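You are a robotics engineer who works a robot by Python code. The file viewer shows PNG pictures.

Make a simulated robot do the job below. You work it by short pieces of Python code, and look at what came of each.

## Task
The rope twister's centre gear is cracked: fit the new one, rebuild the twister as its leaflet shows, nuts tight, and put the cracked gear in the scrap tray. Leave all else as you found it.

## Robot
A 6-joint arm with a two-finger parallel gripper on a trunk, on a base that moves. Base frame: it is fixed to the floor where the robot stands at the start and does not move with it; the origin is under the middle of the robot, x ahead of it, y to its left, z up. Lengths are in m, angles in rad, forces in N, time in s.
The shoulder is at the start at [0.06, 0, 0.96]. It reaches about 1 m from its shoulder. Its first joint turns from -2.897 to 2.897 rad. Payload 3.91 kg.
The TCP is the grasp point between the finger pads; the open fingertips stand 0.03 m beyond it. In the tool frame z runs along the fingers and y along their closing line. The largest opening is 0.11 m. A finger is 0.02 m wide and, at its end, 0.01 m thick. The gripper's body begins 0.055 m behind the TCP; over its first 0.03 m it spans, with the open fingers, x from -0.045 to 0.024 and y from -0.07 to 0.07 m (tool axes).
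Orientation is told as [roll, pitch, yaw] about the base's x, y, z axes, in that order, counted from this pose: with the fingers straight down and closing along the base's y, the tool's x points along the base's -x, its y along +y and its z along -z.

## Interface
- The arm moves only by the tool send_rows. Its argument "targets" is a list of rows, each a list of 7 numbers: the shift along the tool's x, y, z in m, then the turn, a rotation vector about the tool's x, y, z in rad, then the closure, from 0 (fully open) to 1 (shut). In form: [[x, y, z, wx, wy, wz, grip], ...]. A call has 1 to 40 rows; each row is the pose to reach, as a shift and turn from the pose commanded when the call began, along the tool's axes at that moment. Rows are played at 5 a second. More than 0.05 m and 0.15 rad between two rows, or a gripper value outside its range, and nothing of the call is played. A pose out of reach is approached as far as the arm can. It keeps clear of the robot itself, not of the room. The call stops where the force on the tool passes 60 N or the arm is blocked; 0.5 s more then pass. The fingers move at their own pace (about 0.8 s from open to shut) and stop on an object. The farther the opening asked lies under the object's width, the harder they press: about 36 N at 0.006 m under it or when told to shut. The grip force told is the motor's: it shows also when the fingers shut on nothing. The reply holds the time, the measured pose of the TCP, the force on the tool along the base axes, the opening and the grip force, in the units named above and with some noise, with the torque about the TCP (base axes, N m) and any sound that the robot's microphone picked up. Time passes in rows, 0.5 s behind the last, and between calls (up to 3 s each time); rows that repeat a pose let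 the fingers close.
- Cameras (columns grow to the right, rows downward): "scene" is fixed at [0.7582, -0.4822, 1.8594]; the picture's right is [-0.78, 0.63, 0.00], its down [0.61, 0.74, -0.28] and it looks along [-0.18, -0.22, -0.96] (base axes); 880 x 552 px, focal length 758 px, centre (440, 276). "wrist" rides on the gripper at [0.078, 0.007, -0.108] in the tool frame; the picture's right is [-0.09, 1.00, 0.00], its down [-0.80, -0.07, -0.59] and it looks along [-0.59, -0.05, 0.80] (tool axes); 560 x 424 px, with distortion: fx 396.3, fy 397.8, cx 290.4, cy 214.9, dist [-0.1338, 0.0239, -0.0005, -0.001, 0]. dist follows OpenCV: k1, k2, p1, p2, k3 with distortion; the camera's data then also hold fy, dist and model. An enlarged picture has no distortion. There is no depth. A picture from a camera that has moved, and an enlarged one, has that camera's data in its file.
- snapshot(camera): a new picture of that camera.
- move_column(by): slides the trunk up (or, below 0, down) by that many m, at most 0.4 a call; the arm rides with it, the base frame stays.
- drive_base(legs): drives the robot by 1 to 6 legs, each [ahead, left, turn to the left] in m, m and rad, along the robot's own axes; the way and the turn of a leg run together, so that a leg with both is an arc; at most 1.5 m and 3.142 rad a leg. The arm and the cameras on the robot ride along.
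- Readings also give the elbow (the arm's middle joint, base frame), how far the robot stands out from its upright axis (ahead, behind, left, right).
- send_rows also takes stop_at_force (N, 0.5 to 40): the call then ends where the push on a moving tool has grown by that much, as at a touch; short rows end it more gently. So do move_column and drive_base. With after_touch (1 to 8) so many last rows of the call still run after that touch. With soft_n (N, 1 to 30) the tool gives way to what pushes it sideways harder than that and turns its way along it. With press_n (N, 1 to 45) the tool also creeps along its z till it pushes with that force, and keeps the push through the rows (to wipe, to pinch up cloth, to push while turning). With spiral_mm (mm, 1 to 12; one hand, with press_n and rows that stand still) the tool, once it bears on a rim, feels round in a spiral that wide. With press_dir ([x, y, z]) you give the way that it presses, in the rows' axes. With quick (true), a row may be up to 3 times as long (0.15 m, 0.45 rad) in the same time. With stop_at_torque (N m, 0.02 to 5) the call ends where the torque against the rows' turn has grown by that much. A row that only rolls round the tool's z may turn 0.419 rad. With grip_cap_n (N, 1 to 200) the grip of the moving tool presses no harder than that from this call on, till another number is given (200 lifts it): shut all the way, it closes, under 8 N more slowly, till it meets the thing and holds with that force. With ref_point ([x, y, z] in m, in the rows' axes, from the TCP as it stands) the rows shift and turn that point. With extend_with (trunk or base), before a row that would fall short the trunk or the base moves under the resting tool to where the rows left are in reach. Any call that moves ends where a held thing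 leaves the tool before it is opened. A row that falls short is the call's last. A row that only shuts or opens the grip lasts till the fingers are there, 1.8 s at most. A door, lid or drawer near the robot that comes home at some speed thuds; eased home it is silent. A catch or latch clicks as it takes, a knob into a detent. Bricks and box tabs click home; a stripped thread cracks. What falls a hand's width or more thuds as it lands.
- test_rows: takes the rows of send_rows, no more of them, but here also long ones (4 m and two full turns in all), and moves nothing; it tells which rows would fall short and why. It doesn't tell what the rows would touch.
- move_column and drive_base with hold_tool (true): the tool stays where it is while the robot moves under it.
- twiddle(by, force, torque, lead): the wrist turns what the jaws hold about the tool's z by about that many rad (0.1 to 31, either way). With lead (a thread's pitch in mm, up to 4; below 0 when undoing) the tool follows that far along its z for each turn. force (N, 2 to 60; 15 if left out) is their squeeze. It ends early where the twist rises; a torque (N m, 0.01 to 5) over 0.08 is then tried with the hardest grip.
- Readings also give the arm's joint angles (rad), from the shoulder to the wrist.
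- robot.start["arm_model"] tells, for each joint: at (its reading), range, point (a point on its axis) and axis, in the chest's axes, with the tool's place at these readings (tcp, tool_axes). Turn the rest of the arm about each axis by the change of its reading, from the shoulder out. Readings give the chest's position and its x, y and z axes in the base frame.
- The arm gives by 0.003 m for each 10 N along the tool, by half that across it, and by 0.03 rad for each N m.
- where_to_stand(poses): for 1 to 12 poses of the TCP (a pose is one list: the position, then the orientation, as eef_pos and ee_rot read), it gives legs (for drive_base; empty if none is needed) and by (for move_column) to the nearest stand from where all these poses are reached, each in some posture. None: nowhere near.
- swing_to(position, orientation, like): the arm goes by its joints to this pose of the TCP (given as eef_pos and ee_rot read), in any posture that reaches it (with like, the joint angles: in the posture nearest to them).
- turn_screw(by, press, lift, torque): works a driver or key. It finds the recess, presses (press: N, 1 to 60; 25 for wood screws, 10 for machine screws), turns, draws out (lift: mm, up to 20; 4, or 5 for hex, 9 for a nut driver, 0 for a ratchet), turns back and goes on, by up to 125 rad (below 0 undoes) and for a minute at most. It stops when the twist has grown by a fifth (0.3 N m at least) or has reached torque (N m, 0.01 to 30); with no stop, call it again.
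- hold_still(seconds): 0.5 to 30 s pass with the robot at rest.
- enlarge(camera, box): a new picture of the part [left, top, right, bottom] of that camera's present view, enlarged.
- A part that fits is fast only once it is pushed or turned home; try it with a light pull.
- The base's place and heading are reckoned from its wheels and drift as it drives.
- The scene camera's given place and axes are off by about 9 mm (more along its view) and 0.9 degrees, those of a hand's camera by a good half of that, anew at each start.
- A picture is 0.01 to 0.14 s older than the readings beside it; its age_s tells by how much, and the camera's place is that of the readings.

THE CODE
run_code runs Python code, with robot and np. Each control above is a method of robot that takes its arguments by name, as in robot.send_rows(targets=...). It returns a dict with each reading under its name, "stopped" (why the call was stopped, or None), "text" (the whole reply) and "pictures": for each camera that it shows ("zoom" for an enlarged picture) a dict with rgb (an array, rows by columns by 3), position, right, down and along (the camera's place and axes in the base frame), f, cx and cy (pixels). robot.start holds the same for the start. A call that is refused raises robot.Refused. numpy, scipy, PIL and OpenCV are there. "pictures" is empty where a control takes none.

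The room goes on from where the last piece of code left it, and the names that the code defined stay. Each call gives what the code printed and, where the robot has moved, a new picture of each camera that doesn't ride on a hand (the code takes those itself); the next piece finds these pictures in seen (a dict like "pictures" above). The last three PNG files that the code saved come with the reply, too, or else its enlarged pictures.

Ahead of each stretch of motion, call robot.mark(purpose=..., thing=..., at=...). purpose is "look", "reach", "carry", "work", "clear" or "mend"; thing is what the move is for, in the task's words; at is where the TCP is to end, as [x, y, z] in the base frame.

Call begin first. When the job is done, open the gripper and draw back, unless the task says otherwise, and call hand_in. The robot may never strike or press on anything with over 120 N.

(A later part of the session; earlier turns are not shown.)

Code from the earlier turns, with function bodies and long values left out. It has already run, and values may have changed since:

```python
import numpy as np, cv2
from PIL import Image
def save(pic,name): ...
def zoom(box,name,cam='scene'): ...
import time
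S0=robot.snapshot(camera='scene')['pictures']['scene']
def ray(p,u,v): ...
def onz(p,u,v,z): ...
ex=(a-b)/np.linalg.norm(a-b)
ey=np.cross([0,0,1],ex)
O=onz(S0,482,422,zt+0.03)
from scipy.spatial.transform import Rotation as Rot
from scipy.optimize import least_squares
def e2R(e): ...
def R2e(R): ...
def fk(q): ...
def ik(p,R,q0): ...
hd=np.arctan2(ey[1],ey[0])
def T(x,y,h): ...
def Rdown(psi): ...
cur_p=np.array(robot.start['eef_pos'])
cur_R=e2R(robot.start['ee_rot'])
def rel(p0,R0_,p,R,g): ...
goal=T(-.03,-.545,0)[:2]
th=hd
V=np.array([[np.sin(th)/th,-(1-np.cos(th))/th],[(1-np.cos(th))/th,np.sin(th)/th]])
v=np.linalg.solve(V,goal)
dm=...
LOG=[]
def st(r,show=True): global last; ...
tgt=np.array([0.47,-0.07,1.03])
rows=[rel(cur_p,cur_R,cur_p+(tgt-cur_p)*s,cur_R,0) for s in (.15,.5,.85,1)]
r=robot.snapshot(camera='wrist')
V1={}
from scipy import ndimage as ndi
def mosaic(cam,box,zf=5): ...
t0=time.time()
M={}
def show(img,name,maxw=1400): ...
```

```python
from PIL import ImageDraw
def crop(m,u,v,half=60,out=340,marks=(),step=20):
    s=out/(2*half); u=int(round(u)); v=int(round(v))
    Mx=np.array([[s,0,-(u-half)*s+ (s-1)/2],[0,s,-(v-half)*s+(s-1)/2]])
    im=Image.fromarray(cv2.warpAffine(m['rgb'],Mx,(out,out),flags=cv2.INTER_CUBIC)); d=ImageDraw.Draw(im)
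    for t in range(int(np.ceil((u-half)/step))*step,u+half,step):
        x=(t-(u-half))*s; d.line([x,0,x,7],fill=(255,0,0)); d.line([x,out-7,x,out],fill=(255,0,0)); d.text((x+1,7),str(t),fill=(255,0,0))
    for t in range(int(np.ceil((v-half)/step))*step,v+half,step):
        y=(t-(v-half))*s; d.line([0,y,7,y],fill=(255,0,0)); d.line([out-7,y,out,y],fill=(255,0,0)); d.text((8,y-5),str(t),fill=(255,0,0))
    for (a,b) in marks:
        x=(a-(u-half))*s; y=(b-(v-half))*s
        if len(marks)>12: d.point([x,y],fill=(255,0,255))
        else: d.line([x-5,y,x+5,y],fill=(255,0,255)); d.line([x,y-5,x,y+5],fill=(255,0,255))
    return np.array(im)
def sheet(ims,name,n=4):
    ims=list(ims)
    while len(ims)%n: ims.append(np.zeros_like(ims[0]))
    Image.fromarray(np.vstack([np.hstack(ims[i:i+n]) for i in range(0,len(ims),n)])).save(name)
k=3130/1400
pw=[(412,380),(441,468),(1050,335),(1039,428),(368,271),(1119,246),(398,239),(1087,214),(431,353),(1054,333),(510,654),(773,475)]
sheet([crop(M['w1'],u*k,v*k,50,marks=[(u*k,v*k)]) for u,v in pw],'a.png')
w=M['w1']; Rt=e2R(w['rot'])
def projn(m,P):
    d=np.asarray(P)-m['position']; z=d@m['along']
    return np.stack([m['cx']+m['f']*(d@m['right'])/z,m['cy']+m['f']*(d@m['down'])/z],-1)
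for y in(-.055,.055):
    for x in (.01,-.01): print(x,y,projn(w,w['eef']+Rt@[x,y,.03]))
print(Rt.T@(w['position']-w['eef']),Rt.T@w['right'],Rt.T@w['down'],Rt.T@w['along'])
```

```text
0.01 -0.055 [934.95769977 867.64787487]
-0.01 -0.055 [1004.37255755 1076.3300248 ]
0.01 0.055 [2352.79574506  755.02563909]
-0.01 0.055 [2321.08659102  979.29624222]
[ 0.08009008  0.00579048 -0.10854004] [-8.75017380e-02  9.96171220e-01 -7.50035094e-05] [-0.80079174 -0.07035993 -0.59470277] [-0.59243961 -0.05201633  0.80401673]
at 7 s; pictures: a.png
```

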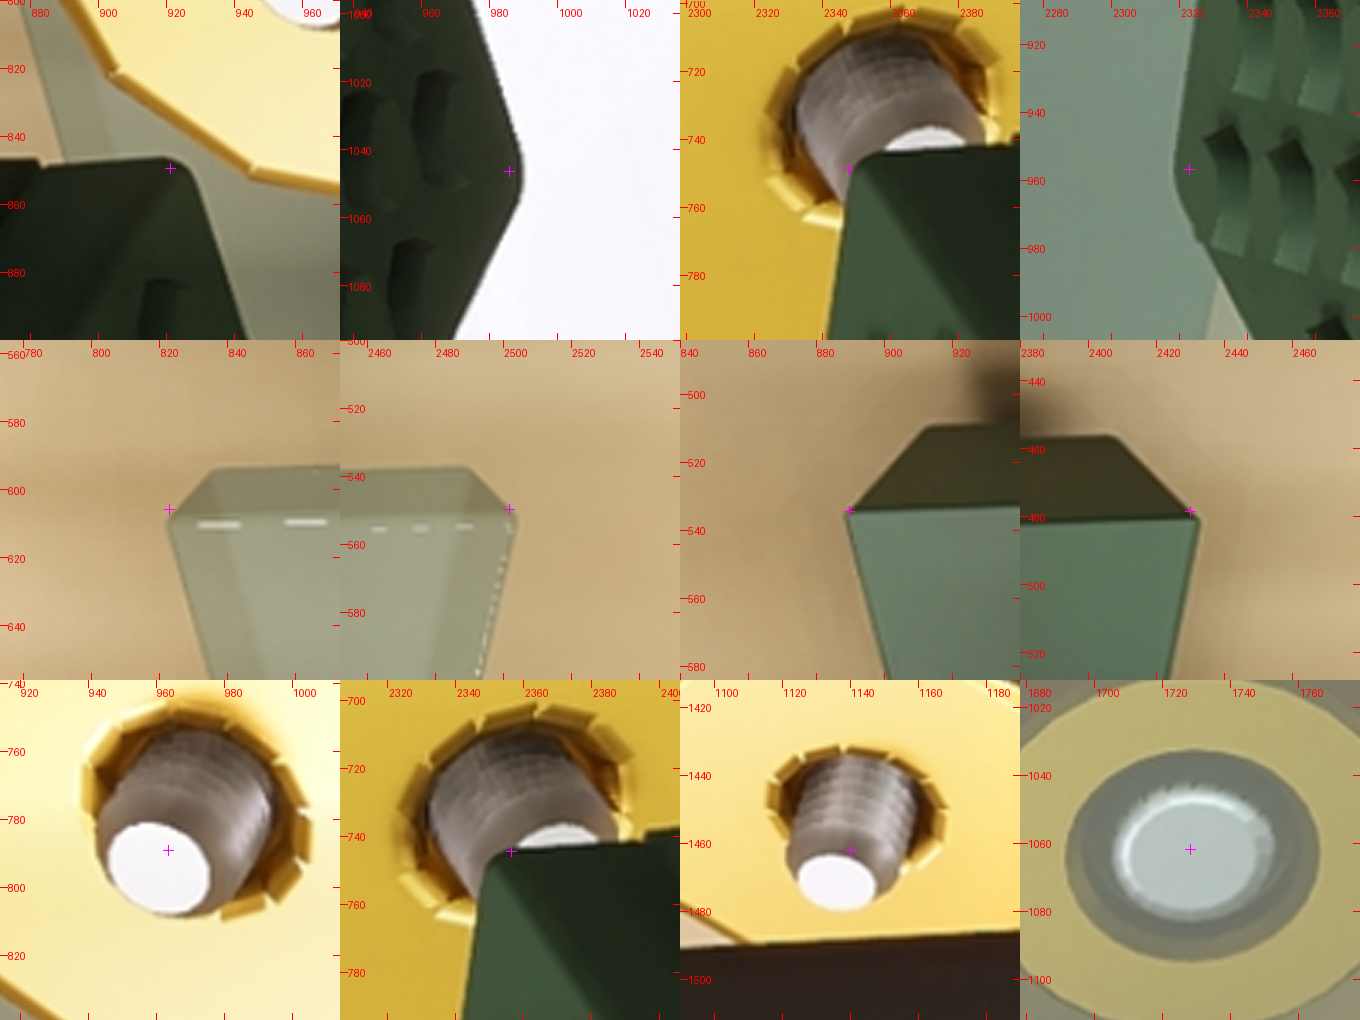

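```python
k=3204/1400
ps=[(487,440),(859,376),(920,659),(531,727),(523,462),(838,408),(888,628),(559,687),(683,551),(801,524),(740,546),(589,563)]
sheet([crop(M['s1'],u*k,v*k,40,marks=[(u*k,v*k)],step=10) for u,v in ps],'a.png')
k=3130/1400
pw=[(576,531),(684,548),(685,400),(941,517),(702,625),(480,660),(497,612),(992,637)]
sheet([crop(M['w1'],u*k,v*k,70,marks=[(u*k,v*k)]) for u,v in pw],'b.png')
```

```text
at 7 s; pictures: a.png, b.png
```

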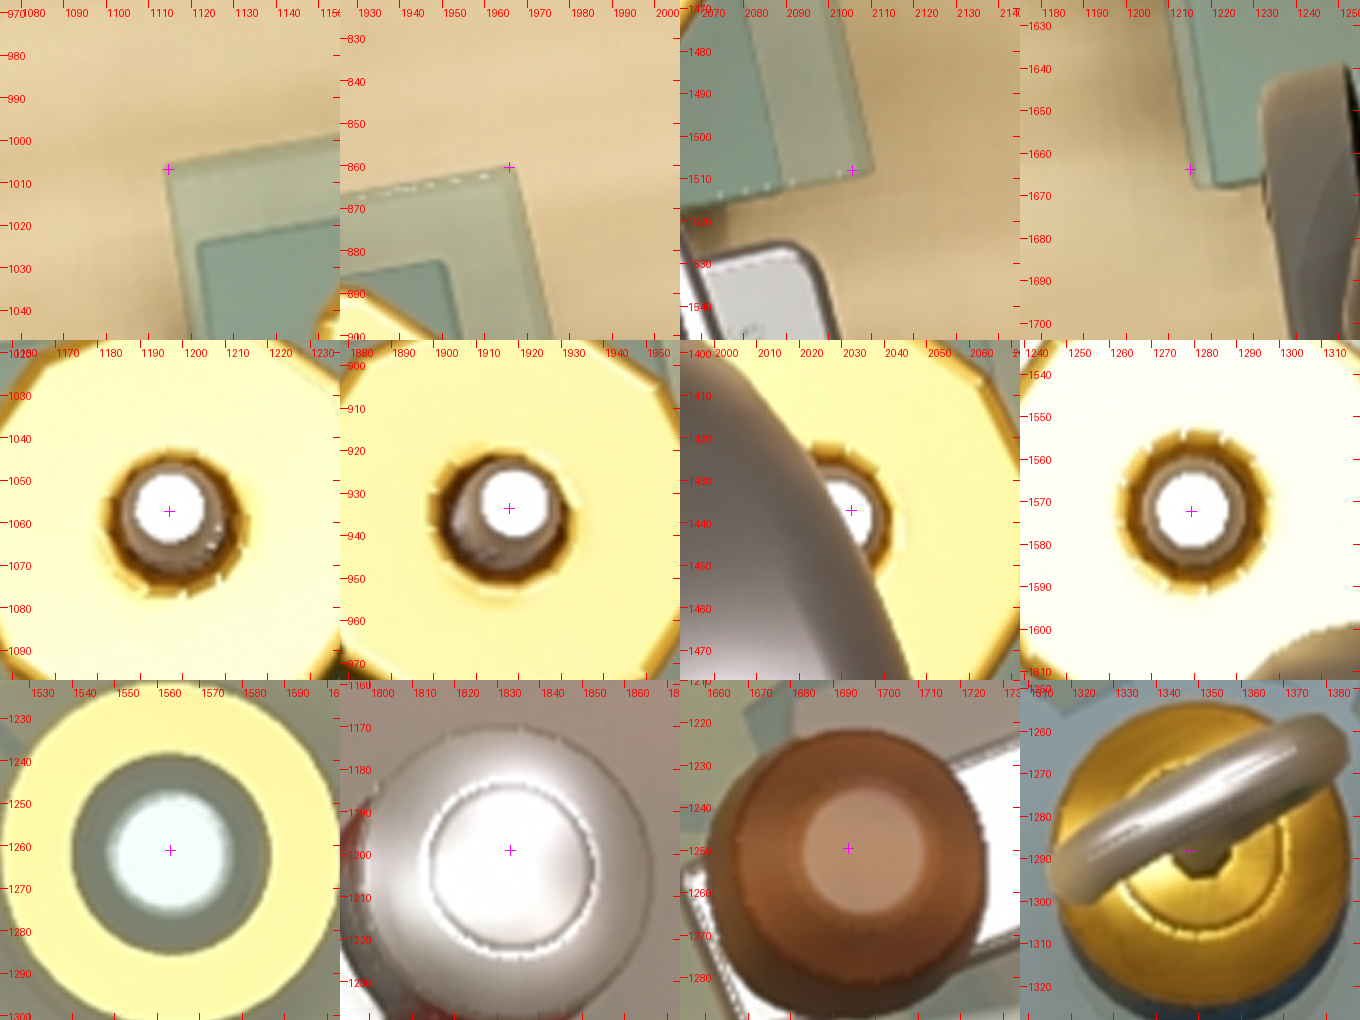

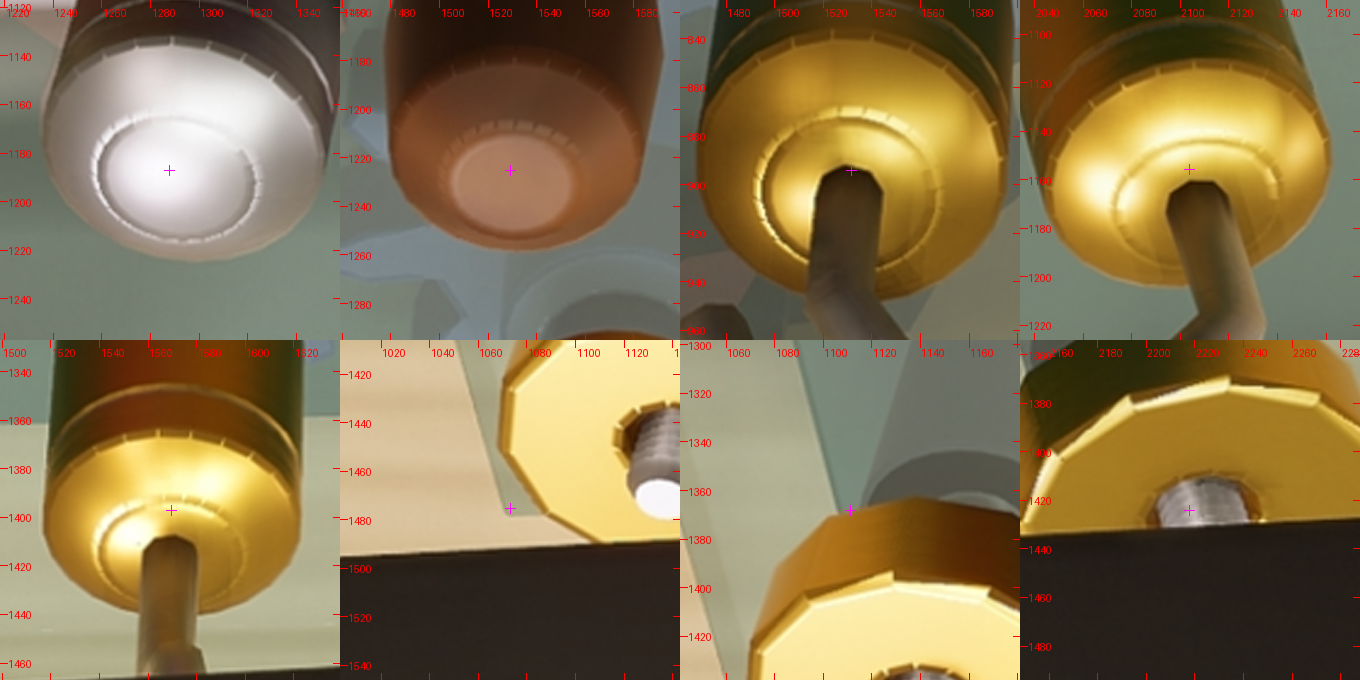

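```python
OBS={}
OBS['s1']={'cvBL':(1113.5,1005.5),'cvBR':(1967,860),'cvFR':(2111,1508.5),'cvFL':(1216.5,1668.5),'bsBL':(1121,1023.5),'bsBR':(1951,882),'bsFR':(2089,1513),'bsFL':(1220,1668),
 'stBL':(1197.3,1056.5),'stBR':(1919.3,932.7),'stFR':(2028.7,1438.5),'stFL':(1279.3,1571.8),'pin':(1563,1261.5),'hub':(1833.3,1203.7),'knob':(1697.5,1250.3),'hkL':(1350.5,1289.5)}
OBS['w1']={'cvFR':(820,609),'cvFL':(2506,552),'cvBR':(1070,1478.5),'bsFR':(887,534),'bsFL':(2432,480),'stFR':(960.5,794.5),'stBR':(1135.5,1471.5),'pin':(1727,1064.5),'hub':(1291,1191),'knob':(1529.5,1230),'hkL':(2107.5,1169),'hkF':(1530,902),'hkB':(1568.5,1415.5)}
FING=[('w1',.1101,[(925,847),(991,1047),(2348,744),(2318,959)])]
def Rc(m):
    A=np.array([m['right'],m['down'],m['along']]).T; U,_,Vt=np.linalg.svd(A); return U@Vt
# nominal mount
a_=np.array([-0.5926,-0.052,0.8038]); r_=np.array([-0.0874,0.9962,0]); a_/=np.linalg.norm(a_); r_-=a_*(r_@a_); r_/=np.linalg.norm(r_)
RM=np.array([r_,np.cross(a_,r_),a_]).T; CM=np.array([.078,.007,-.108])
def tool_of(m):
    R=Rc(m)@RM.T; return np.array(m['position'])-R@CM,R
CAL={'w':np.zeros(6),'s':np.zeros(6),'v':{}}
def campose(m,cal=None,key=None):
    cal=cal or CAL
    if m.get('cam','scene')=='scene':
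        e=cal['s']; return np.array(m['position'])+e[:3], Rot.from_rotvec(e[3:]).as_matrix()@Rc(m)
    p,R=tool_of(m); e=cal['w']; key=key or m.get('key')
    if key in cal['v']:
        d=cal['v'][key]; p=p+d[:3]; R=Rot.from_rotvec(d[3:]).as_matrix()@R
    return p+R@(CM+e[:3]), R@Rot.from_rotvec(e[3:]).as_matrix()@RM
def proj(m,P,cal=None):
    c,R=campose(m,cal); d=(np.asarray(P)-c)@R
    return np.stack([m['cx']+m['f']*d[...,0]/d[...,2],m['cy']+m['f']*d[...,1]/d[...,2]],-1)
def back(m,u,v,z):
    c,R=campose(m); d=R@[(u-m['cx'])/m['f'],(v-m['cy'])/m['f'],1]; return c+d*(z-c[2])/d[2]
PT={}; SAMEZ=[['cvBL','cvBR','cvFR','cvFL'],['bsBL','bsBR','bsFR','bsFL'],['stBL','stBR','stFR','stFL'],['hkL','hkF','hkB']]
def BA(sp=0.0004,sr=0.001,verbose=True,extra=None):
    for k in M: M[k]['key']=k
    names=sorted({n for o in OBS.values() for n in o}); views=[k for k in OBS if M[k]['cam']=='wrist']
    for n in names:
        if n not in PT:
            k=[k for k in OBS if n in OBS[k]][0]; PT[n]=back(M[k],*OBS[k][n],0.85)
    x0=np.r_[CAL['w'],CAL['s'],0.0095,np.concatenate([CAL['v'].get(k,np.zeros(6)) for k in views]),np.concatenate([PT[n] for n in names])]
    def un(x):
        cal={'w':x[:6],'s':x[6:12],'v':{k:x[13+6*i:19+6*i] for i,k in enumerate(views)}}
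        P=x[13+6*len(views):].reshape(-1,3); return cal,dict(zip(names,P)),x[12]
    def f(x):
        cal,P,fw=un(x); r=[]
        for k,o in OBS.items():
            if o: r.append(((proj(M[k],np.array([P[n] for n in o]),cal)-np.array(list(o.values())))/(1.2 if M[k]['cam']=='wrist' else .7)).ravel())
        for k,wd,uv in FING:
            p,R=tool_of(M[k]); Q=np.array([[fw,-wd/2,.03],[-fw,-wd/2,.03],[fw,wd/2,.03],[-fw,wd/2,.03]])
            c2={'w':cal['w'],'s':cal['s'],'v':{}}
            r.append(((proj(M[k],p+Q@R.T,c2)-np.array(uv))/3).ravel())
        r+= [cal['w'][:3]/.003,cal['w'][3:]/.007,cal['s'][:3]/[.04,.04,.012],cal['s'][3:]/[.012,.012,.04],[(fw-.01)/.001]]
        for k in views: r+=[cal['v'][k][:3]/sp,cal['v'][k][3:]/sr]
        for g in SAMEZ:
            g=[n for n in g if n in P]
            if g: z=np.array([P[n][2] for n in g]); r.append((z-z.mean())/.0002)
        r.append([(P[n][2]-.85)/.2 for n in names])
        if extra: r.append(extra(cal,P))
        return np.concatenate(r)
    s=least_squares(f,x0,x_scale=1e-3); cal,P,fw=un(s.x); CAL.update(cal); PT.update(P)
    cov=np.linalg.inv(s.jac.T@s.jac); sd=np.sqrt(np.diag(cov))
    if verbose:
        np.set_printoptions(suppress=True,linewidth=160,precision=4)
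        print('cost',2*s.cost,len(s.fun)-len(s.x),'fw',fw); print('w',cal['w'],sd[:6]); print('s',cal['s'],sd[6:12])
        for k in views: print(k,cal['v'][k])
        for k,o in OBS.items():
            print(k,{n:tuple(np.round(proj(M[k],P[n])-o[n],1).tolist()) for n in o if np.abs(proj(M[k],P[n])-o[n]).max()>1.5})
        sp_=sd[13+6*len(views):].reshape(-1,3)
        for n,e in zip(names,sp_): print(n,P[n],e)
BA()
print(tool_of(M['w1'])[0],R2e(tool_of(M['w1'])[1]),last['eef_pos'],last['ee_rot'])
```

```text
cost 7.728389261931086 45 fw 0.009468674548778533
w [ 0.0001  0.     -0.001   0.0072  0.0021 -0.0039] [0.0005 0.0008 0.0004 0.004  0.0033 0.003 ]
s [ 0.0252 -0.0066  0.0005 -0.0036 -0.001   0.0479] [0.0053 0.0063 0.0119 0.0063 0.0058 0.0027]
w1 [-0.      0.     -0.      0.0001  0.     -0.    ]
s1 {}
w1 {}
bsBL [ 0.7384 -0.6595  0.8497] [0.0011 0.0048 0.0049]
bsBR [ 0.5354 -0.5575  0.8497] [0.0039 0.0032 0.0049]
bsFL [ 0.8137 -0.5098  0.8497] [0.0012 0.0024 0.0049]
bsFR [ 0.6109 -0.4078  0.8497] [0.0026 0.001  0.0049]
cvBL [ 0.7385 -0.6594  0.88  ] [0.001  0.0048 0.0044]
cvBR [ 0.5358 -0.5575  0.88  ] [0.0038 0.0032 0.0044]
cvFL [ 0.8138 -0.5096  0.88  ] [0.0012 0.0024 0.0044]
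cvFR [ 0.611  -0.4078  0.88  ] [0.0026 0.0009 0.0044]
hkB [ 0.6375 -0.5682  0.9036] [0.0022 0.0033 0.0041]
hkF [ 0.6807 -0.4823  0.9036] [0.0014 0.0019 0.0041]
hkL [ 0.7333 -0.5624  0.9036] [0.0008 0.0032 0.004 ]
hub [ 0.6238 -0.5079  0.9035] [0.0023 0.0023 0.004 ]
knob [ 0.6606 -0.5182  0.9234] [0.0017 0.0025 0.0037]
pin [ 0.6835 -0.5381  0.8721] [0.0015 0.0028 0.0046]
stBL [ 0.7298 -0.633   0.8977] [0.0009 0.0044 0.0041]
stBR [ 0.5621 -0.5489  0.8978] [0.0034 0.003  0.0041]
stFL [ 0.7875 -0.5185  0.8977] [0.0008 0.0025 0.0041]
stFR [ 0.6198 -0.4342  0.8977] [0.0024 0.0012 0.0041]
[ 0.7194 -0.4417  1.0308] [ 0.0001  0.0022 -1.9901] [0.7196, -0.4441, 1.0303] [0.0, 0.002, -1.99]
at 7 s; pictures: none, as the robot has not moved
```

```python
from scipy.spatial.transform import Slerp
def G(w): return float(np.clip(1-w/0.11,0,1))
def Rz(yaw): return e2R([0,0,yaw])
def here():
    p=robot.snapshot(camera='wrist')['pictures']['wrist']; return tool_of(p)
p_,R_=here(); CMD={'p':p_.copy(),'R':Rz(R2e(R_)[2]),'g':0.0}
def plan(wps,wmax=0.28):
    # wps: dicts p,R,g,v (m per row), r (blend radius at that point)
    P=[CMD['p']];Rs=[CMD['R']];Gs=[CMD['g']];Vs=[];Bs=[0]
    for w in wps:
        P.append(np.array(w.get('p',P[-1]),float));Rs.append(w.get('R',Rs[-1]));Gs.append(w.get('g',Gs[-1]));Vs.append(w.get('v',.04));Bs.append(w.get('r',0))
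    n=len(wps); L=[np.linalg.norm(P[i+1]-P[i]) for i in range(n)]
    u=np.linspace(0,n,300*n+1); sl=Slerp(np.arange(n+1),Rot.from_matrix(np.array(Rs)))
    Pa=np.array(P); pos=np.stack([np.interp(u,np.arange(n+1),Pa[:,j]) for j in range(3)],1)
    for i in range(1,n):
        if Bs[i]>0 and L[i-1]>1e-6 and L[i]>1e-6:
            a=min(Bs[i]/L[i-1],.5 if i>1 else 1); b=min(Bs[i]/L[i],.5 if i<n-1 else 1)
            A=P[i]+(P[i-1]-P[i])*a; B=P[i]+(P[i+1]-P[i])*b
            mk=(u>=i-a)&(u<=i+b); t=np.where(u[mk]<=i,.5*(u[mk]-(i-a))/a,.5+.5*(u[mk]-i)/b)[:,None]
            pos[mk]=(1-t)**2*A+2*t*(1-t)*P[i]+t**2*B
    rot=sl(u); g=np.interp(u,np.arange(n+1),Gs)
    ds=np.linalg.norm(np.diff(pos,axis=0),axis=1); rv=(rot[:-1].inv()*rot[1:]).as_rotvec(); da=np.linalg.norm(rv,axis=1)
    wl=np.where(np.linalg.norm(rv[:,:2],axis=1)<0.01*da,wmax,0.14)
    seg=np.minimum(u[:-1].astype(int),n-1); vl=np.array(Vs)[seg]
    de=np.maximum(np.maximum(ds,da/wl*.04),1e-9)   # equivalent length
    vm=de/np.maximum(np.maximum(ds/vl,da/wl),1e-9); vm=np.minimum(vm,.045)
    acc=0.022; vv=np.r_[0.004,np.minimum(vm[:-1],vm[1:]),0.004]
    for i in range(len(de)): vv[i+1]=min(vv[i+1],np.sqrt(vv[i]**2+2*acc*de[i]))
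    for i in range(len(de))[::-1]: vv[i]=min(vv[i],np.sqrt(vv[i+1]**2+2*acc*de[i]))
    t=np.r_[0,np.cumsum(de/np.minimum((vv[:-1]+vv[1:])/2,vm))]; N=max(1,int(np.ceil(t[-1]-.05)))
    uu=np.interp(np.arange(1,N+1)/N*t[-1],t,u)
    return [(np.array([np.interp(x,u,pos[:,j]) for j in range(3)]),sl(min(x,n)).as_matrix(),float(np.interp(x,u,g))) for x in uu]
def brief(r):
    p,R=here()
    print('t',r['time_s'],'tcp',p.round(4),'rot',R2e(R).round(4),'cmd-err mm',((p-CMD['p'])*1e3).round(1),'eef-d',((np.array(r['eef_pos'])-p)*1e3).round(1),'F',r['force'],'T',r['torque'],'w',r['width'],'gf',r['grasp_force'],'stop',r['stopped'])
    known=('time_s','eef_pos','ee_rot','force:','torque','width','grasp_force','joint angles','elbow','trunk travel','robot x','stands out','chest')
    for l in r['text'].split('\n'):
        if not l.startswith(known): print('   >>',l)
def play(ps,resync=True,**kw):
    rows=[rel(CMD['p'],CMD['R'],p,R,g) for p,R,g in ps]
    r=st(robot.send_rows(targets=[[float(x) for x in row] for row in rows],**kw),False)
    CMD.update(p=ps[-1][0].copy(),R=ps[-1][1],g=ps[-1][2]); brief(r)
    if r['stopped'] or 'press_n' in kw or 'soft_n' in kw:
        p,R=here(); CMD.update(p=p,R=R)
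    return r
def go(*wps,tail=(),**kw):
    try: ps=plan(wps); return play(ps+[(ps[-1][0],ps[-1][1],g) for g in tail],**kw)
    except robot.Refused as e:
        print('refused',e); ps=plan(wps,0.14); return play(ps+[(ps[-1][0],ps[-1][1],g) for g in tail],**kw)
def mark(pu,th,at): robot.mark(purpose=pu,thing=th,at=[round(float(x),4) for x in at])
d=PT['knob']-PT['hub']; yawC=np.arctan2(d[1],d[0]); print(np.degrees(yawC))
tg=np.r_[PT['hub'][:2],0.985]
mark('reach','crank',tg)
go(dict(p=tg,R=Rz(yawC),g=G(.045)))
M['w2']=mosaic('wrist',[60,0,520,290],5); show(M['w2']['rgb'],'a.png'); print(M['w2']['rgb'].shape)
```

```text
-15.71102273460765
refused row 2 steps farther than a row can; nothing moved
t 11.5 tcp [ 0.6235 -0.5082  0.9867] rot [ 0.0029 -0.0048 -0.2754] cmd-err mm [-0.2 -0.3  1.7] eef-d [-1.1  0.2 -1.4] F [-0.3, 0.0, -0.5] T [0.01, 0.03, -0.01] w 0.0448 gf 0.1 stop None
   >> joints allow a turn about the tool's z of: [4.712, -1.047]
(1578, 2534, 3)
at 12 s; pictures: scene, a.png
```

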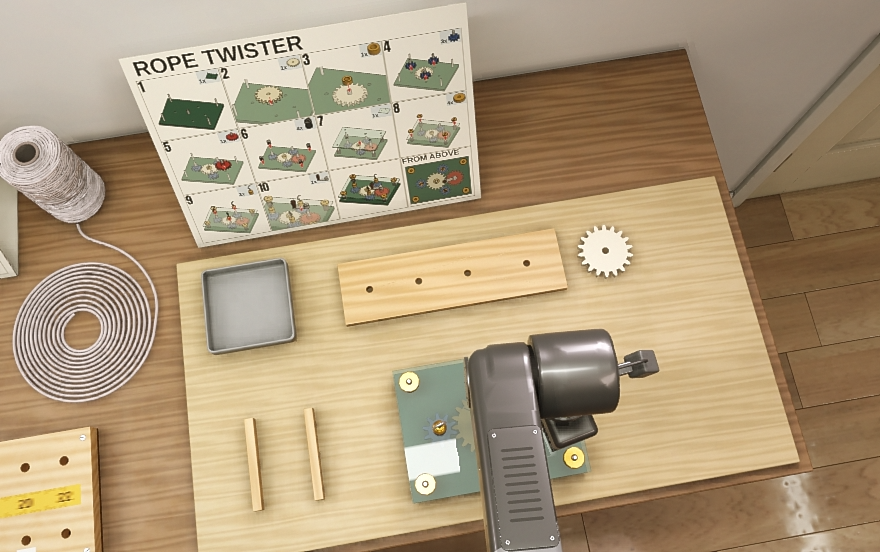

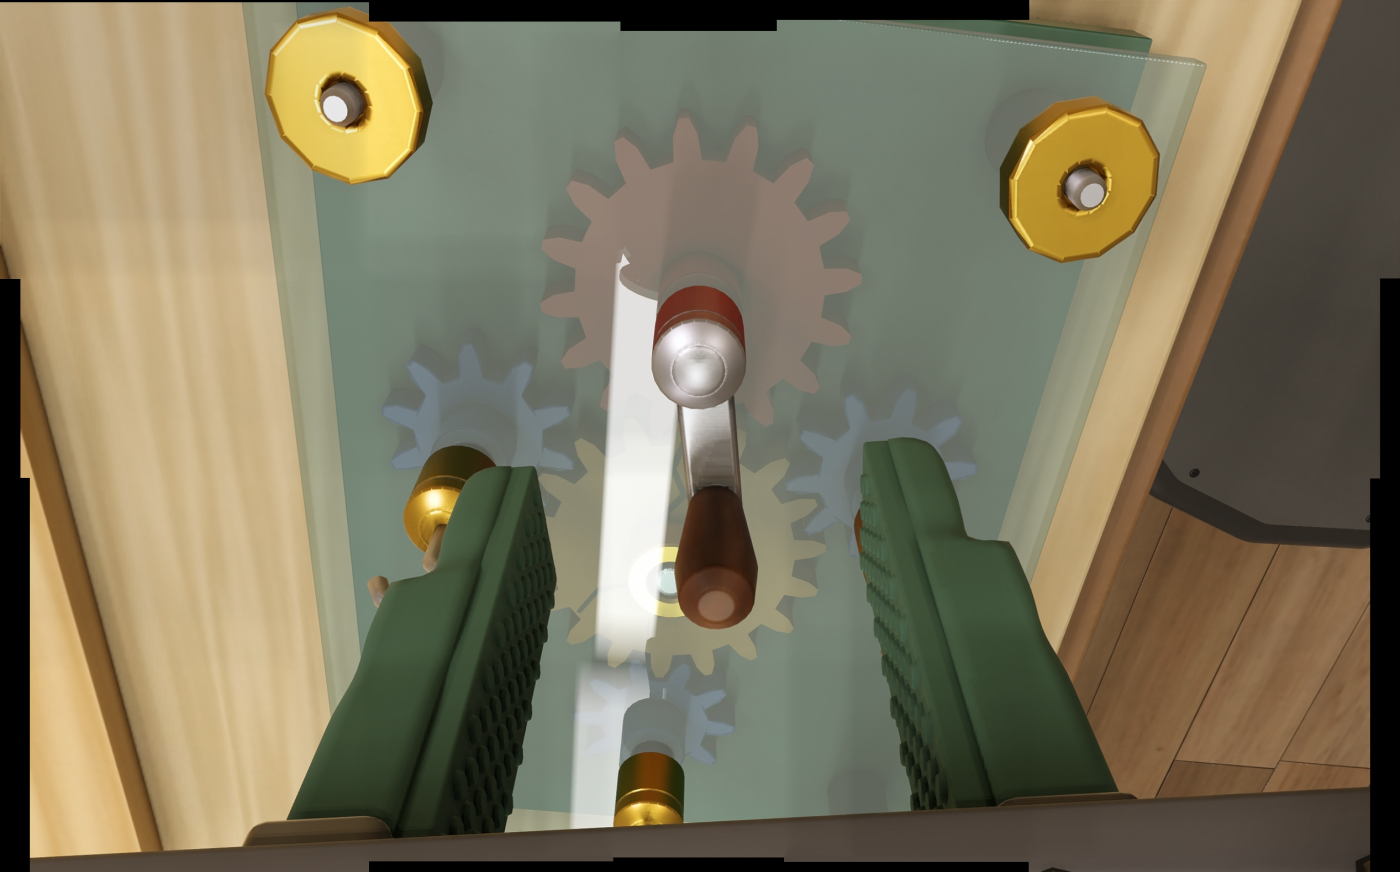

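```python
def go(*wps,tail=(),**kw):
    ps=plan(wps,0.14); return play(ps+[(ps[-1][0],ps[-1][1],g) for g in tail],**kw)
for k in M: M[k]['key']=k
def pred(key,names,half=50,n=4,name='a.png'):
    m=M[key]; m['key']=key; ims=[]
    for nm in names:
        u,v=proj(m,PT[nm]); print(nm,round(u,1),round(v,1)); ims.append(crop(m,u,v,half,marks=[(u,v)],step=10 if half<=50 else 20))
    sheet(ims,name,n)
def predf(key,wd,name='b.png'):
    m=M[key]; p,R=tool_of(m); fw=.0095; Q=np.array([[fw,-wd/2,.03],[-fw,-wd/2,.03],[fw,wd/2,.03],[-fw,wd/2,.03]])
    uv=proj(m,p+Q@R.T,{'w':CAL['w'],'s':CAL['s'],'v':{}}); print(uv)
    sheet([crop(m,u,v,50,marks=[(u,v)],step=10) for u,v in uv],name)
pred('w2',['stBR','stFR','hub','knob','cvFR','bsFR','pin','hkL']); predf('w2',.045)
```

```text
stBR 615.8 187.0
stFR 1989.8 346.8
hub 1275.9 668.0
knob 1305.8 1090.1
cvFR 2200.5 108.7
bsFR 2096.4 61.1
pin 1219.5 1049.1
hkL 1181.9 1509.6
[[ 973.825   843.2604]
 [1012.6984 1048.4425]
 [1555.419   800.8241]
 [1554.7557 1012.0807]]
at 12 s; pictures: a.png, b.png
```

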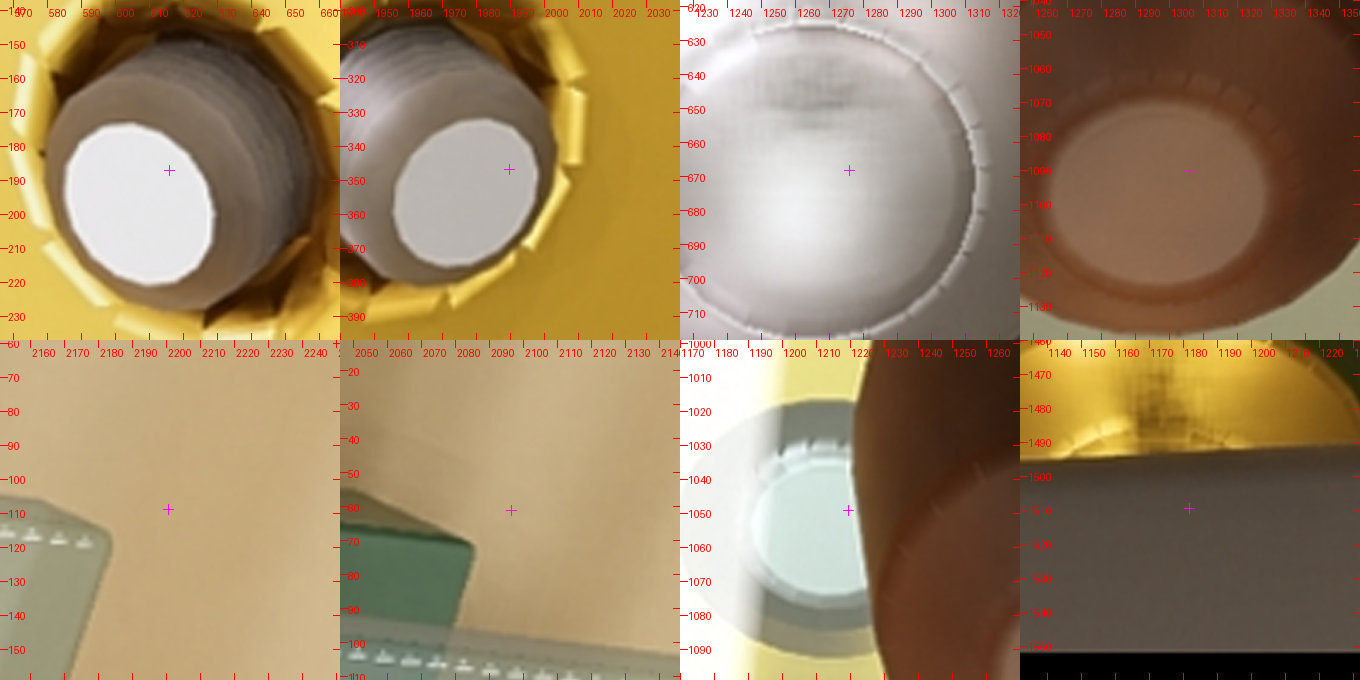

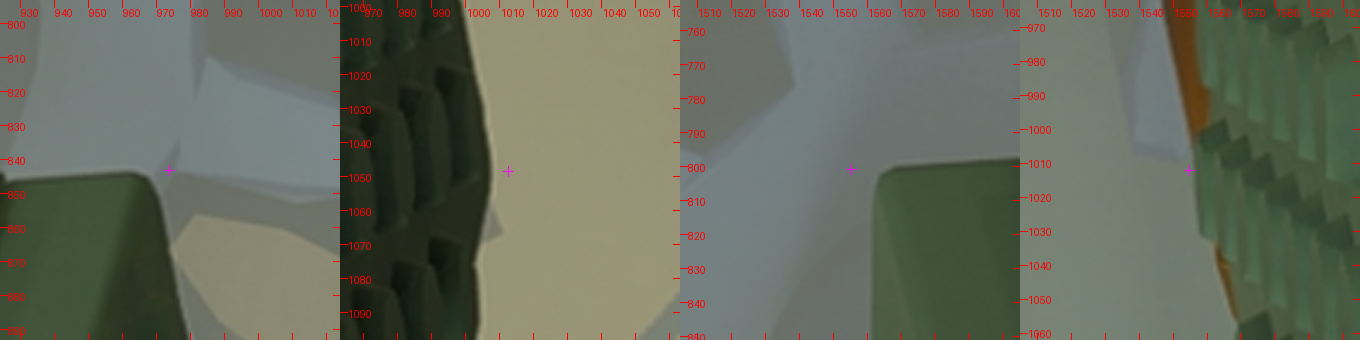

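```python
def samp(m,uv):
    uv=np.asarray(uv); return np.stack([ndi.map_coordinates(m['rgb'][...,c].astype(np.float32),[uv[...,1],uv[...,0]],order=1,mode='nearest') for c in range(3)],-1)
def circ(m,P,r,dr=0.0008,arc=(0,360),it=3,fixr=False):
    P=np.array(P,float); a=np.radians(np.arange(arc[0],arc[1],3.)); D=np.stack([np.cos(a),np.sin(a),0*a],1)
    for i in range(it):
        rr=r+np.linspace(-dr,dr,61); I=samp(m,proj(m,P+D[:,None]*rr[None,:,None]))
        g=np.linalg.norm(ndi.gaussian_filter1d(I,1.5,axis=1,order=1),axis=2); j=g.argmax(1); re=rr[j]; wt=np.minimum(g.max(1)/np.median(g.max(1)),1)
        s=least_squares(lambda x:wt*(re-(r if fixr else x[2])-D[:,:2]@x[:2])*1e4,[0,0,r],loss='cauchy',f_scale=1,x_scale=1e-3)
        P[:2]+=s.x[:2]; r=r if fixr else s.x[2]; dr=max(dr*.6,.0004)
    return P,r,float(np.median(np.abs(s.fun)))/10
def ring(P,r,n=90):
    a=np.linspace(0,2*np.pi,n); return np.array(P)+r*np.stack([np.cos(a),np.sin(a),0*a],1)
OBS['w2']={'stBR':(607,197),'stFR':(1977,353.5),'hub':(1265,671.5),'knob':(1296.5,1097),'cvFR':(2184.5,117.5),'bsFR':(2085.5,70.5),'pin':(1211.5,1053.5)}
FING=[('w1',.1101,[(925,847),(991,1047),(2348,744),(2318,959)]),('w2',.0449,[(968.5,843.5),(1008,1048),(1562,800),(1559,1012)])]
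import inspect
def BA(sp=0.0004,sr=0.001,verbose=True,extra=None,showpts=True):
    for k in M: M[k]['key']=k
    names=sorted({n for o in OBS.values() for n in o}); views=[k for k in OBS if M[k]['cam']=='wrist']
    for n in names:
        if n not in PT:
            k=[k for k in OBS if n in OBS[k]][0]; PT[n]=back(M[k],*OBS[k][n],0.87)
    x0=np.r_[CAL['w'],CAL['s'],0.0095,0.0004,np.concatenate([CAL['v'].get(k,np.zeros(6)) for k in views]),np.concatenate([PT[n] for n in names])]
    def un(x):
        cal={'w':x[:6],'s':x[6:12],'v':{k:x[14+6*i:20+6*i] for i,k in enumerate(views)}}
        P=x[14+6*len(views):].reshape(-1,3); return cal,dict(zip(names,P)),x[12:14]
    def f(x):
        cal,P,(fw,fi)=un(x); r=[]
        for k,o in OBS.items():
            if o: r.append(((proj(M[k],np.array([P[n] for n in o]),cal)-np.array(list(o.values())))/(1.2 if M[k]['cam']=='wrist' else .7)).ravel())
        for k,wd,uv in FING:
            p,R=tool_of(M[k]); h=wd/2+fi; Q=np.array([[fw,-h,.03],[-fw,-h,.03],[fw,h,.03],[-fw,h,.03]])
            c2={'w':cal['w'],'s':cal['s'],'v':{}}
            r.append(((proj(M[k],p+Q@R.T,c2)-np.array(uv))/np.array([[2,2],[2,5],[2,2],[2,5]])).ravel())
        r+= [cal['w'][:3]/.003,cal['w'][3:]/.007,cal['s'][:3]/[.04,.04,.012],cal['s'][3:]/[.012,.012,.04],[(fw-.01)/.001,fi/.001]]
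        for k in views: r+=[cal['v'][k][:3]/sp,cal['v'][k][3:]/sr]
        for g in SAMEZ:
            g=[n for n in g if n in P]
            if g: z=np.array([P[n][2] for n in g]); r.append((z-z.mean())/.0002)
        r.append([(P[n][2]-.87)/.2 for n in names])
        if extra: r.append(extra(cal,P))
        return np.concatenate(r)
    s=least_squares(f,x0,x_scale=1e-3); cal,P,fw=un(s.x); CAL.update(cal); PT.update(P)
    cov=np.linalg.inv(s.jac.T@s.jac); sd=np.sqrt(np.diag(cov))
    if verbose:
        print('cost',2*s.cost,len(s.fun)-len(s.x),'fw',fw); print('w',cal['w'],sd[:6]); print('s',cal['s'],sd[6:12])
        for k in views: print(k,(cal['v'][k]*1e3).round(2))
        for k,o in OBS.items():
            bad={n:tuple(np.round(proj(M[k],P[n])-o[n],1).tolist()) for n in o if np.abs(proj(M[k],P[n])-o[n]).max()>1.8}
            if bad: print(k,bad)
        sp_=sd[14+6*len(views):].reshape(-1,3)
        if showpts:
            for n,e in zip(names,sp_): print(n,P[n],(e*1e3).round(2))
BA()
def side(m,P,r,zs,half=200,out=680):
    u,v=proj(m,np.r_[P[:2],np.mean(zs)]); mk=np.vstack([proj(m,ring(np.r_[P[:2],z],r,160)) for z in zs]); return crop(m,u,v,half,out,marks=mk,step=50)
zc=PT['cvFR'][2]
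sheet([side(M['w1'],PT['hub'],.0085,[zc,zc+.02],160),side(M['w2'],PT['hub'],.0085,[zc,zc+.02],200),side(M['w1'],PT['stFR'],.0135,[zc,zc+.01],160),side(M['w2'],PT['stFR'],.0135,[zc,zc+.01],200)],'a.png',2)
```

```text
cost 15.138119962087462 67 fw [0.0096 0.0008]
w [ 0.0012 -0.0003 -0.0028  0.0052  0.0017 -0.0054] [0.0004 0.0003 0.0005 0.0017 0.0021 0.0017]
s [ 0.0243 -0.0075  0.0082 -0.0032 -0.003   0.0491] [0.0031 0.0032 0.0027 0.0032 0.0032 0.002 ]
w1 [ 0.08 -0.28  0.1  -0.02  0.07  0.25]
w2 [-0.09  0.28 -0.11  0.11  0.05 -0.08]
bsBL [ 0.7394 -0.6612  0.8497] [0.59 0.78 0.9 ]
bsBR [ 0.5349 -0.5587  0.8497] [0.65 0.59 0.9 ]
bsFL [ 0.8151 -0.5102  0.8497] [0.6  0.5  0.89]
bsFR [ 0.6107 -0.4077  0.8498] [0.43 0.43 0.87]
cvBL [ 0.7395 -0.6611  0.8799] [0.57 0.76 0.81]
cvBR [ 0.5351 -0.5587  0.8799] [0.6  0.55 0.81]
cvFL [ 0.8151 -0.5101  0.8799] [0.58 0.49 0.79]
cvFR [ 0.6107 -0.4078  0.8798] [0.41 0.41 0.76]
hkB [ 0.6376 -0.5692  0.9039] [0.51 0.68 0.89]
hkF [ 0.6809 -0.4827  0.9039] [0.4  0.45 0.89]
hkL [ 0.7341 -0.5634  0.9039] [0.43 0.52 0.84]
hub [ 0.6235 -0.5086  0.9033] [0.36 0.39 0.72]
knob [ 0.6608 -0.5189  0.924 ] [0.34 0.39 0.67]
pin [ 0.6838 -0.539   0.8721] [0.37 0.43 0.87]
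stBL [ 0.7306 -0.6346  0.8978] [0.52 0.67 0.76]
stBR [ 0.5616 -0.5499  0.8979] [0.48 0.49 0.75]
stFL [ 0.7886 -0.5191  0.8978] [0.54 0.49 0.76]
stFR [ 0.6195 -0.4343  0.8978] [0.37 0.37 0.71]
at 12 s; pictures: a.png
```

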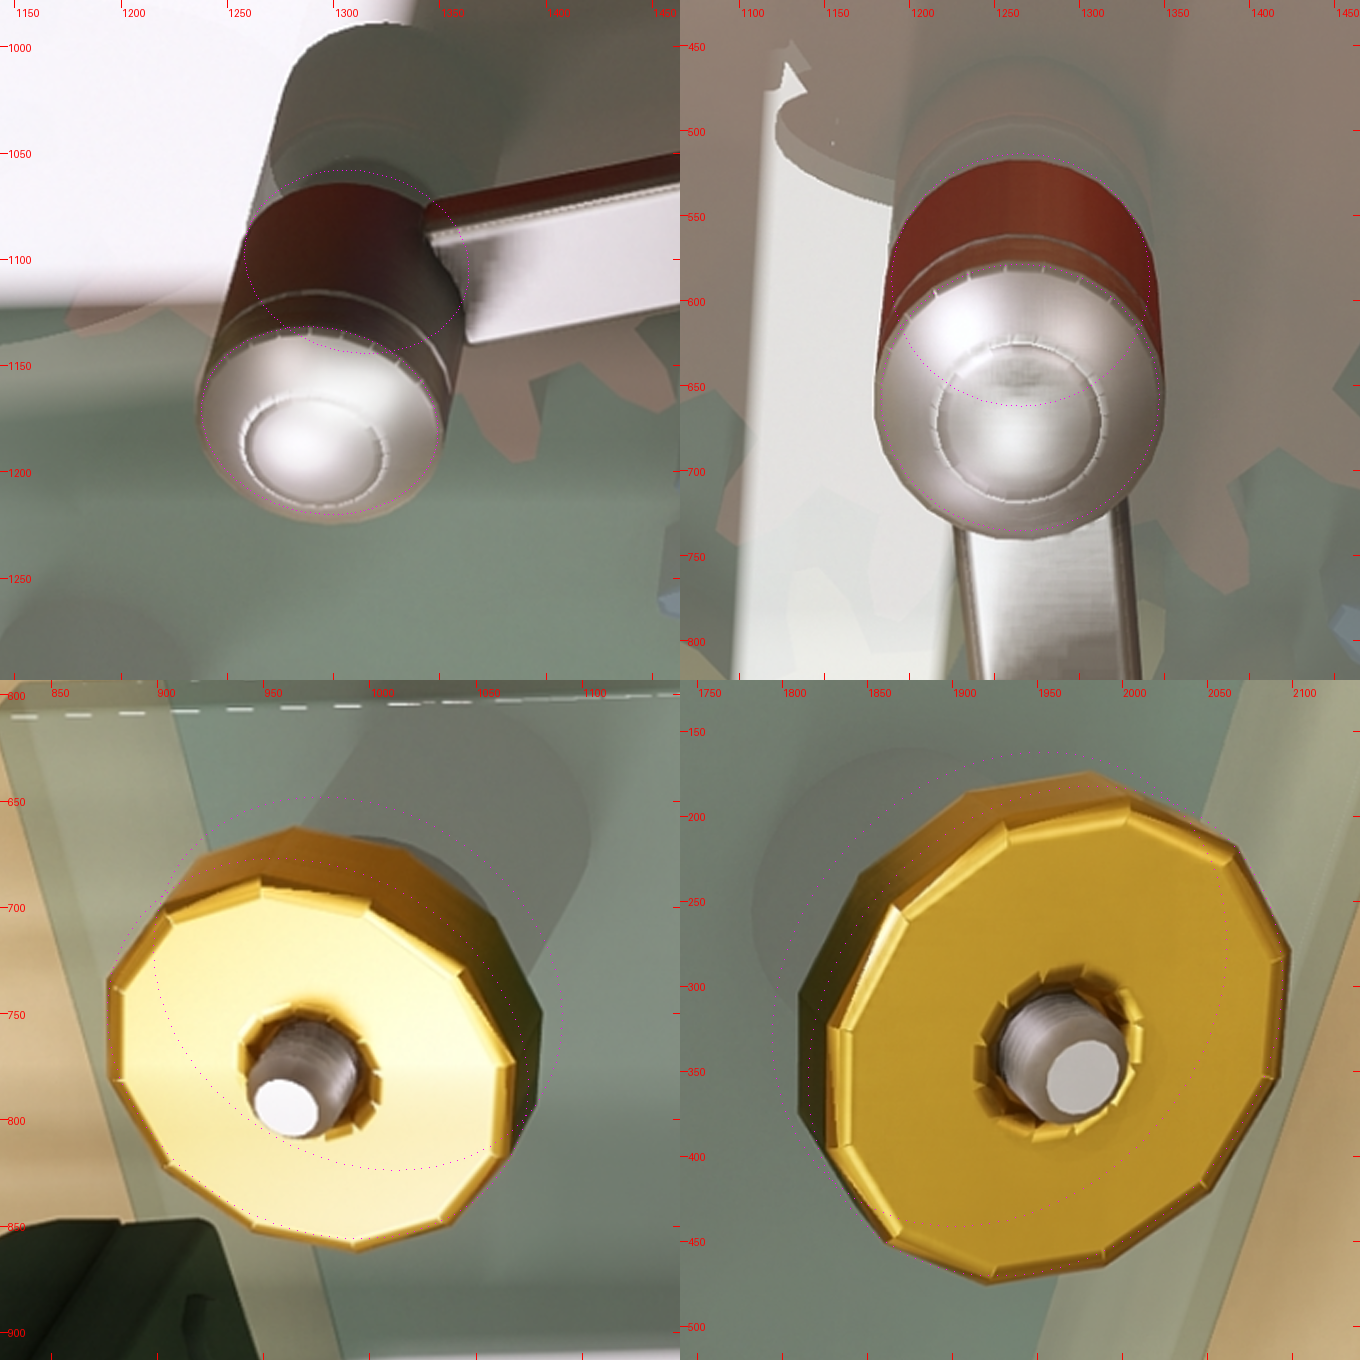

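```python
def vert(m,P,uv):
    s=least_squares(lambda z:proj(m,np.r_[P[:2],z[0]])-uv,[P[2]],x_scale=1e-3); return s.x[0],s.fun
print('board',vert(M['w1'],PT['bsFR'],(911,509)),vert(M['w1'],PT['bsFL'],(2408,456)))
print('cover bottom',vert(M['w1'],PT['cvFR'],(833,594)),vert(M['w1'],PT['cvFL'],(2493,538)))
def sync():
    p,R=here(); CMD.update(p=p,R=R)
sync()
gC=np.r_[PT['hub'][:2],0.9145]
mark('reach','crank',gC)
go(dict(p=gC+[0,0,.02],R=Rz(yawC),g=G(.034),v=.03),dict(p=gC,v=.012))
M['w3']=mosaic('wrist',[160,60,400,280],4); M['w3']['key']='w3'; show(M['w3']['rgb'],'a.png')
print(circ(M['w3'],PT['hub'],.0045))
```

```text
board (np.float64(0.8382097281451856), array([-1.239 , -1.1066])) (np.float64(0.8382715548750916), array([ 0.1202, -0.1208]))
cover bottom (np.float64(0.8742274713018194), array([0.4953, 0.4418])) (np.float64(0.8748976343999588), array([-0.9381,  0.9431]))
t 13.0 tcp [ 0.6222 -0.5079  0.912 ] rot [-0.0011  0.0065 -0.276 ] cmd-err mm [-1.2  0.7 -2.5] eef-d [-0.1 -1.1 -0.8] F [0.4, 0.1, -0.2] T [0.0, 0.03, 0.02] w 0.034 gf 0.1 stop None
   >> joints allow a turn about the tool's z of: [4.712, -1.047]
(array([ 0.6236, -0.5093,  0.9033]), np.float64(0.004418408581046243), 0.12752659415262624)
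at 13 s; pictures: scene, a.png
```

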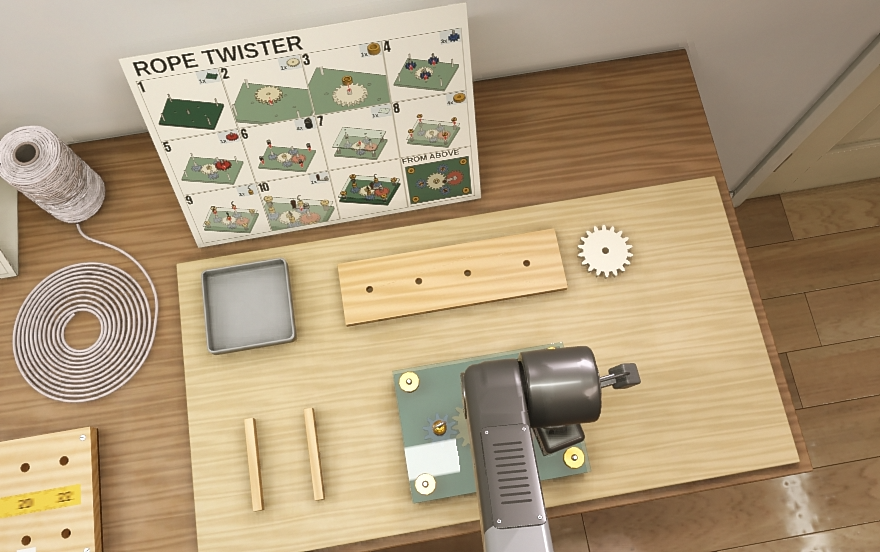

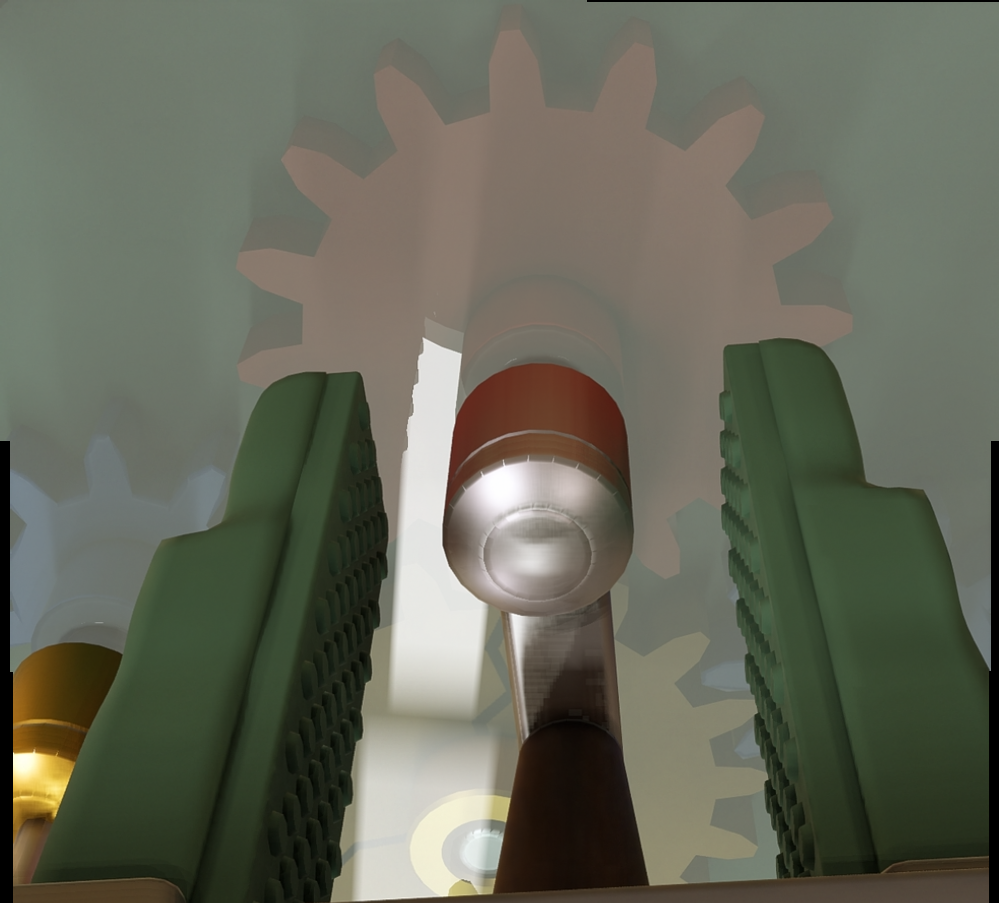

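```python
p,R=here(); print(p,R2e(R),tool_of(M['w3'])[0])
for l in LOG: print(l['time_s'],l['eef_pos'],l['ee_rot'],l['joint angles'],l['chest position'],l['trunk travel left (down, up)'])
def toolframe(m,P):
    p,R=tool_of(m); return R.T@(P-p)
Pm,_,_=circ(M['w3'],PT['hub'],.0045); print(toolframe(M['w3'],Pm)*1e3)
pred('w3',['hub','pin'],half=80,n=2)
```

```text
[ 0.6222 -0.5079  0.912 ] [-0.0011  0.0065 -0.276 ] [ 0.6222 -0.5079  0.912 ]
1.3 [0.4683, -0.0684, 1.0292] [0.0, 0.002, -0.001] [0.009, 0.297, 0.0, 1.56, 0.0, 1.285, -0.009] [0.0003, -0.0006, 0.9607] [-0.375, 0.165]
7.2 [0.7196, -0.4441, 1.0303] [0.0, 0.002, -1.99] [0.009, 0.297, 0.0, 1.562, 0.0, 1.283, -0.009] [0.9727, -0.0432, 0.9605] [-0.375, 0.165]
11.5 [0.6224, -0.508, 0.9853] [0.002, -0.002, -0.275] [0.127, 0.576, 0.0, 1.3, 0.003, 1.265, -1.841] [0.973, -0.0421, 0.96] [-0.375, 0.165]
13.0 [0.6221, -0.509, 0.9112] [-0.001, 0.006, -0.276] [0.124, 0.661, 0.0, 1.396, -0.007, 1.08, -1.834] [0.9729, -0.0423, 0.96] [-0.375, 0.165]
[-1.7379 -0.933   8.7198]
hub 545.7 574.5
pin 491.2 866.8
at 13 s; pictures: a.png
```

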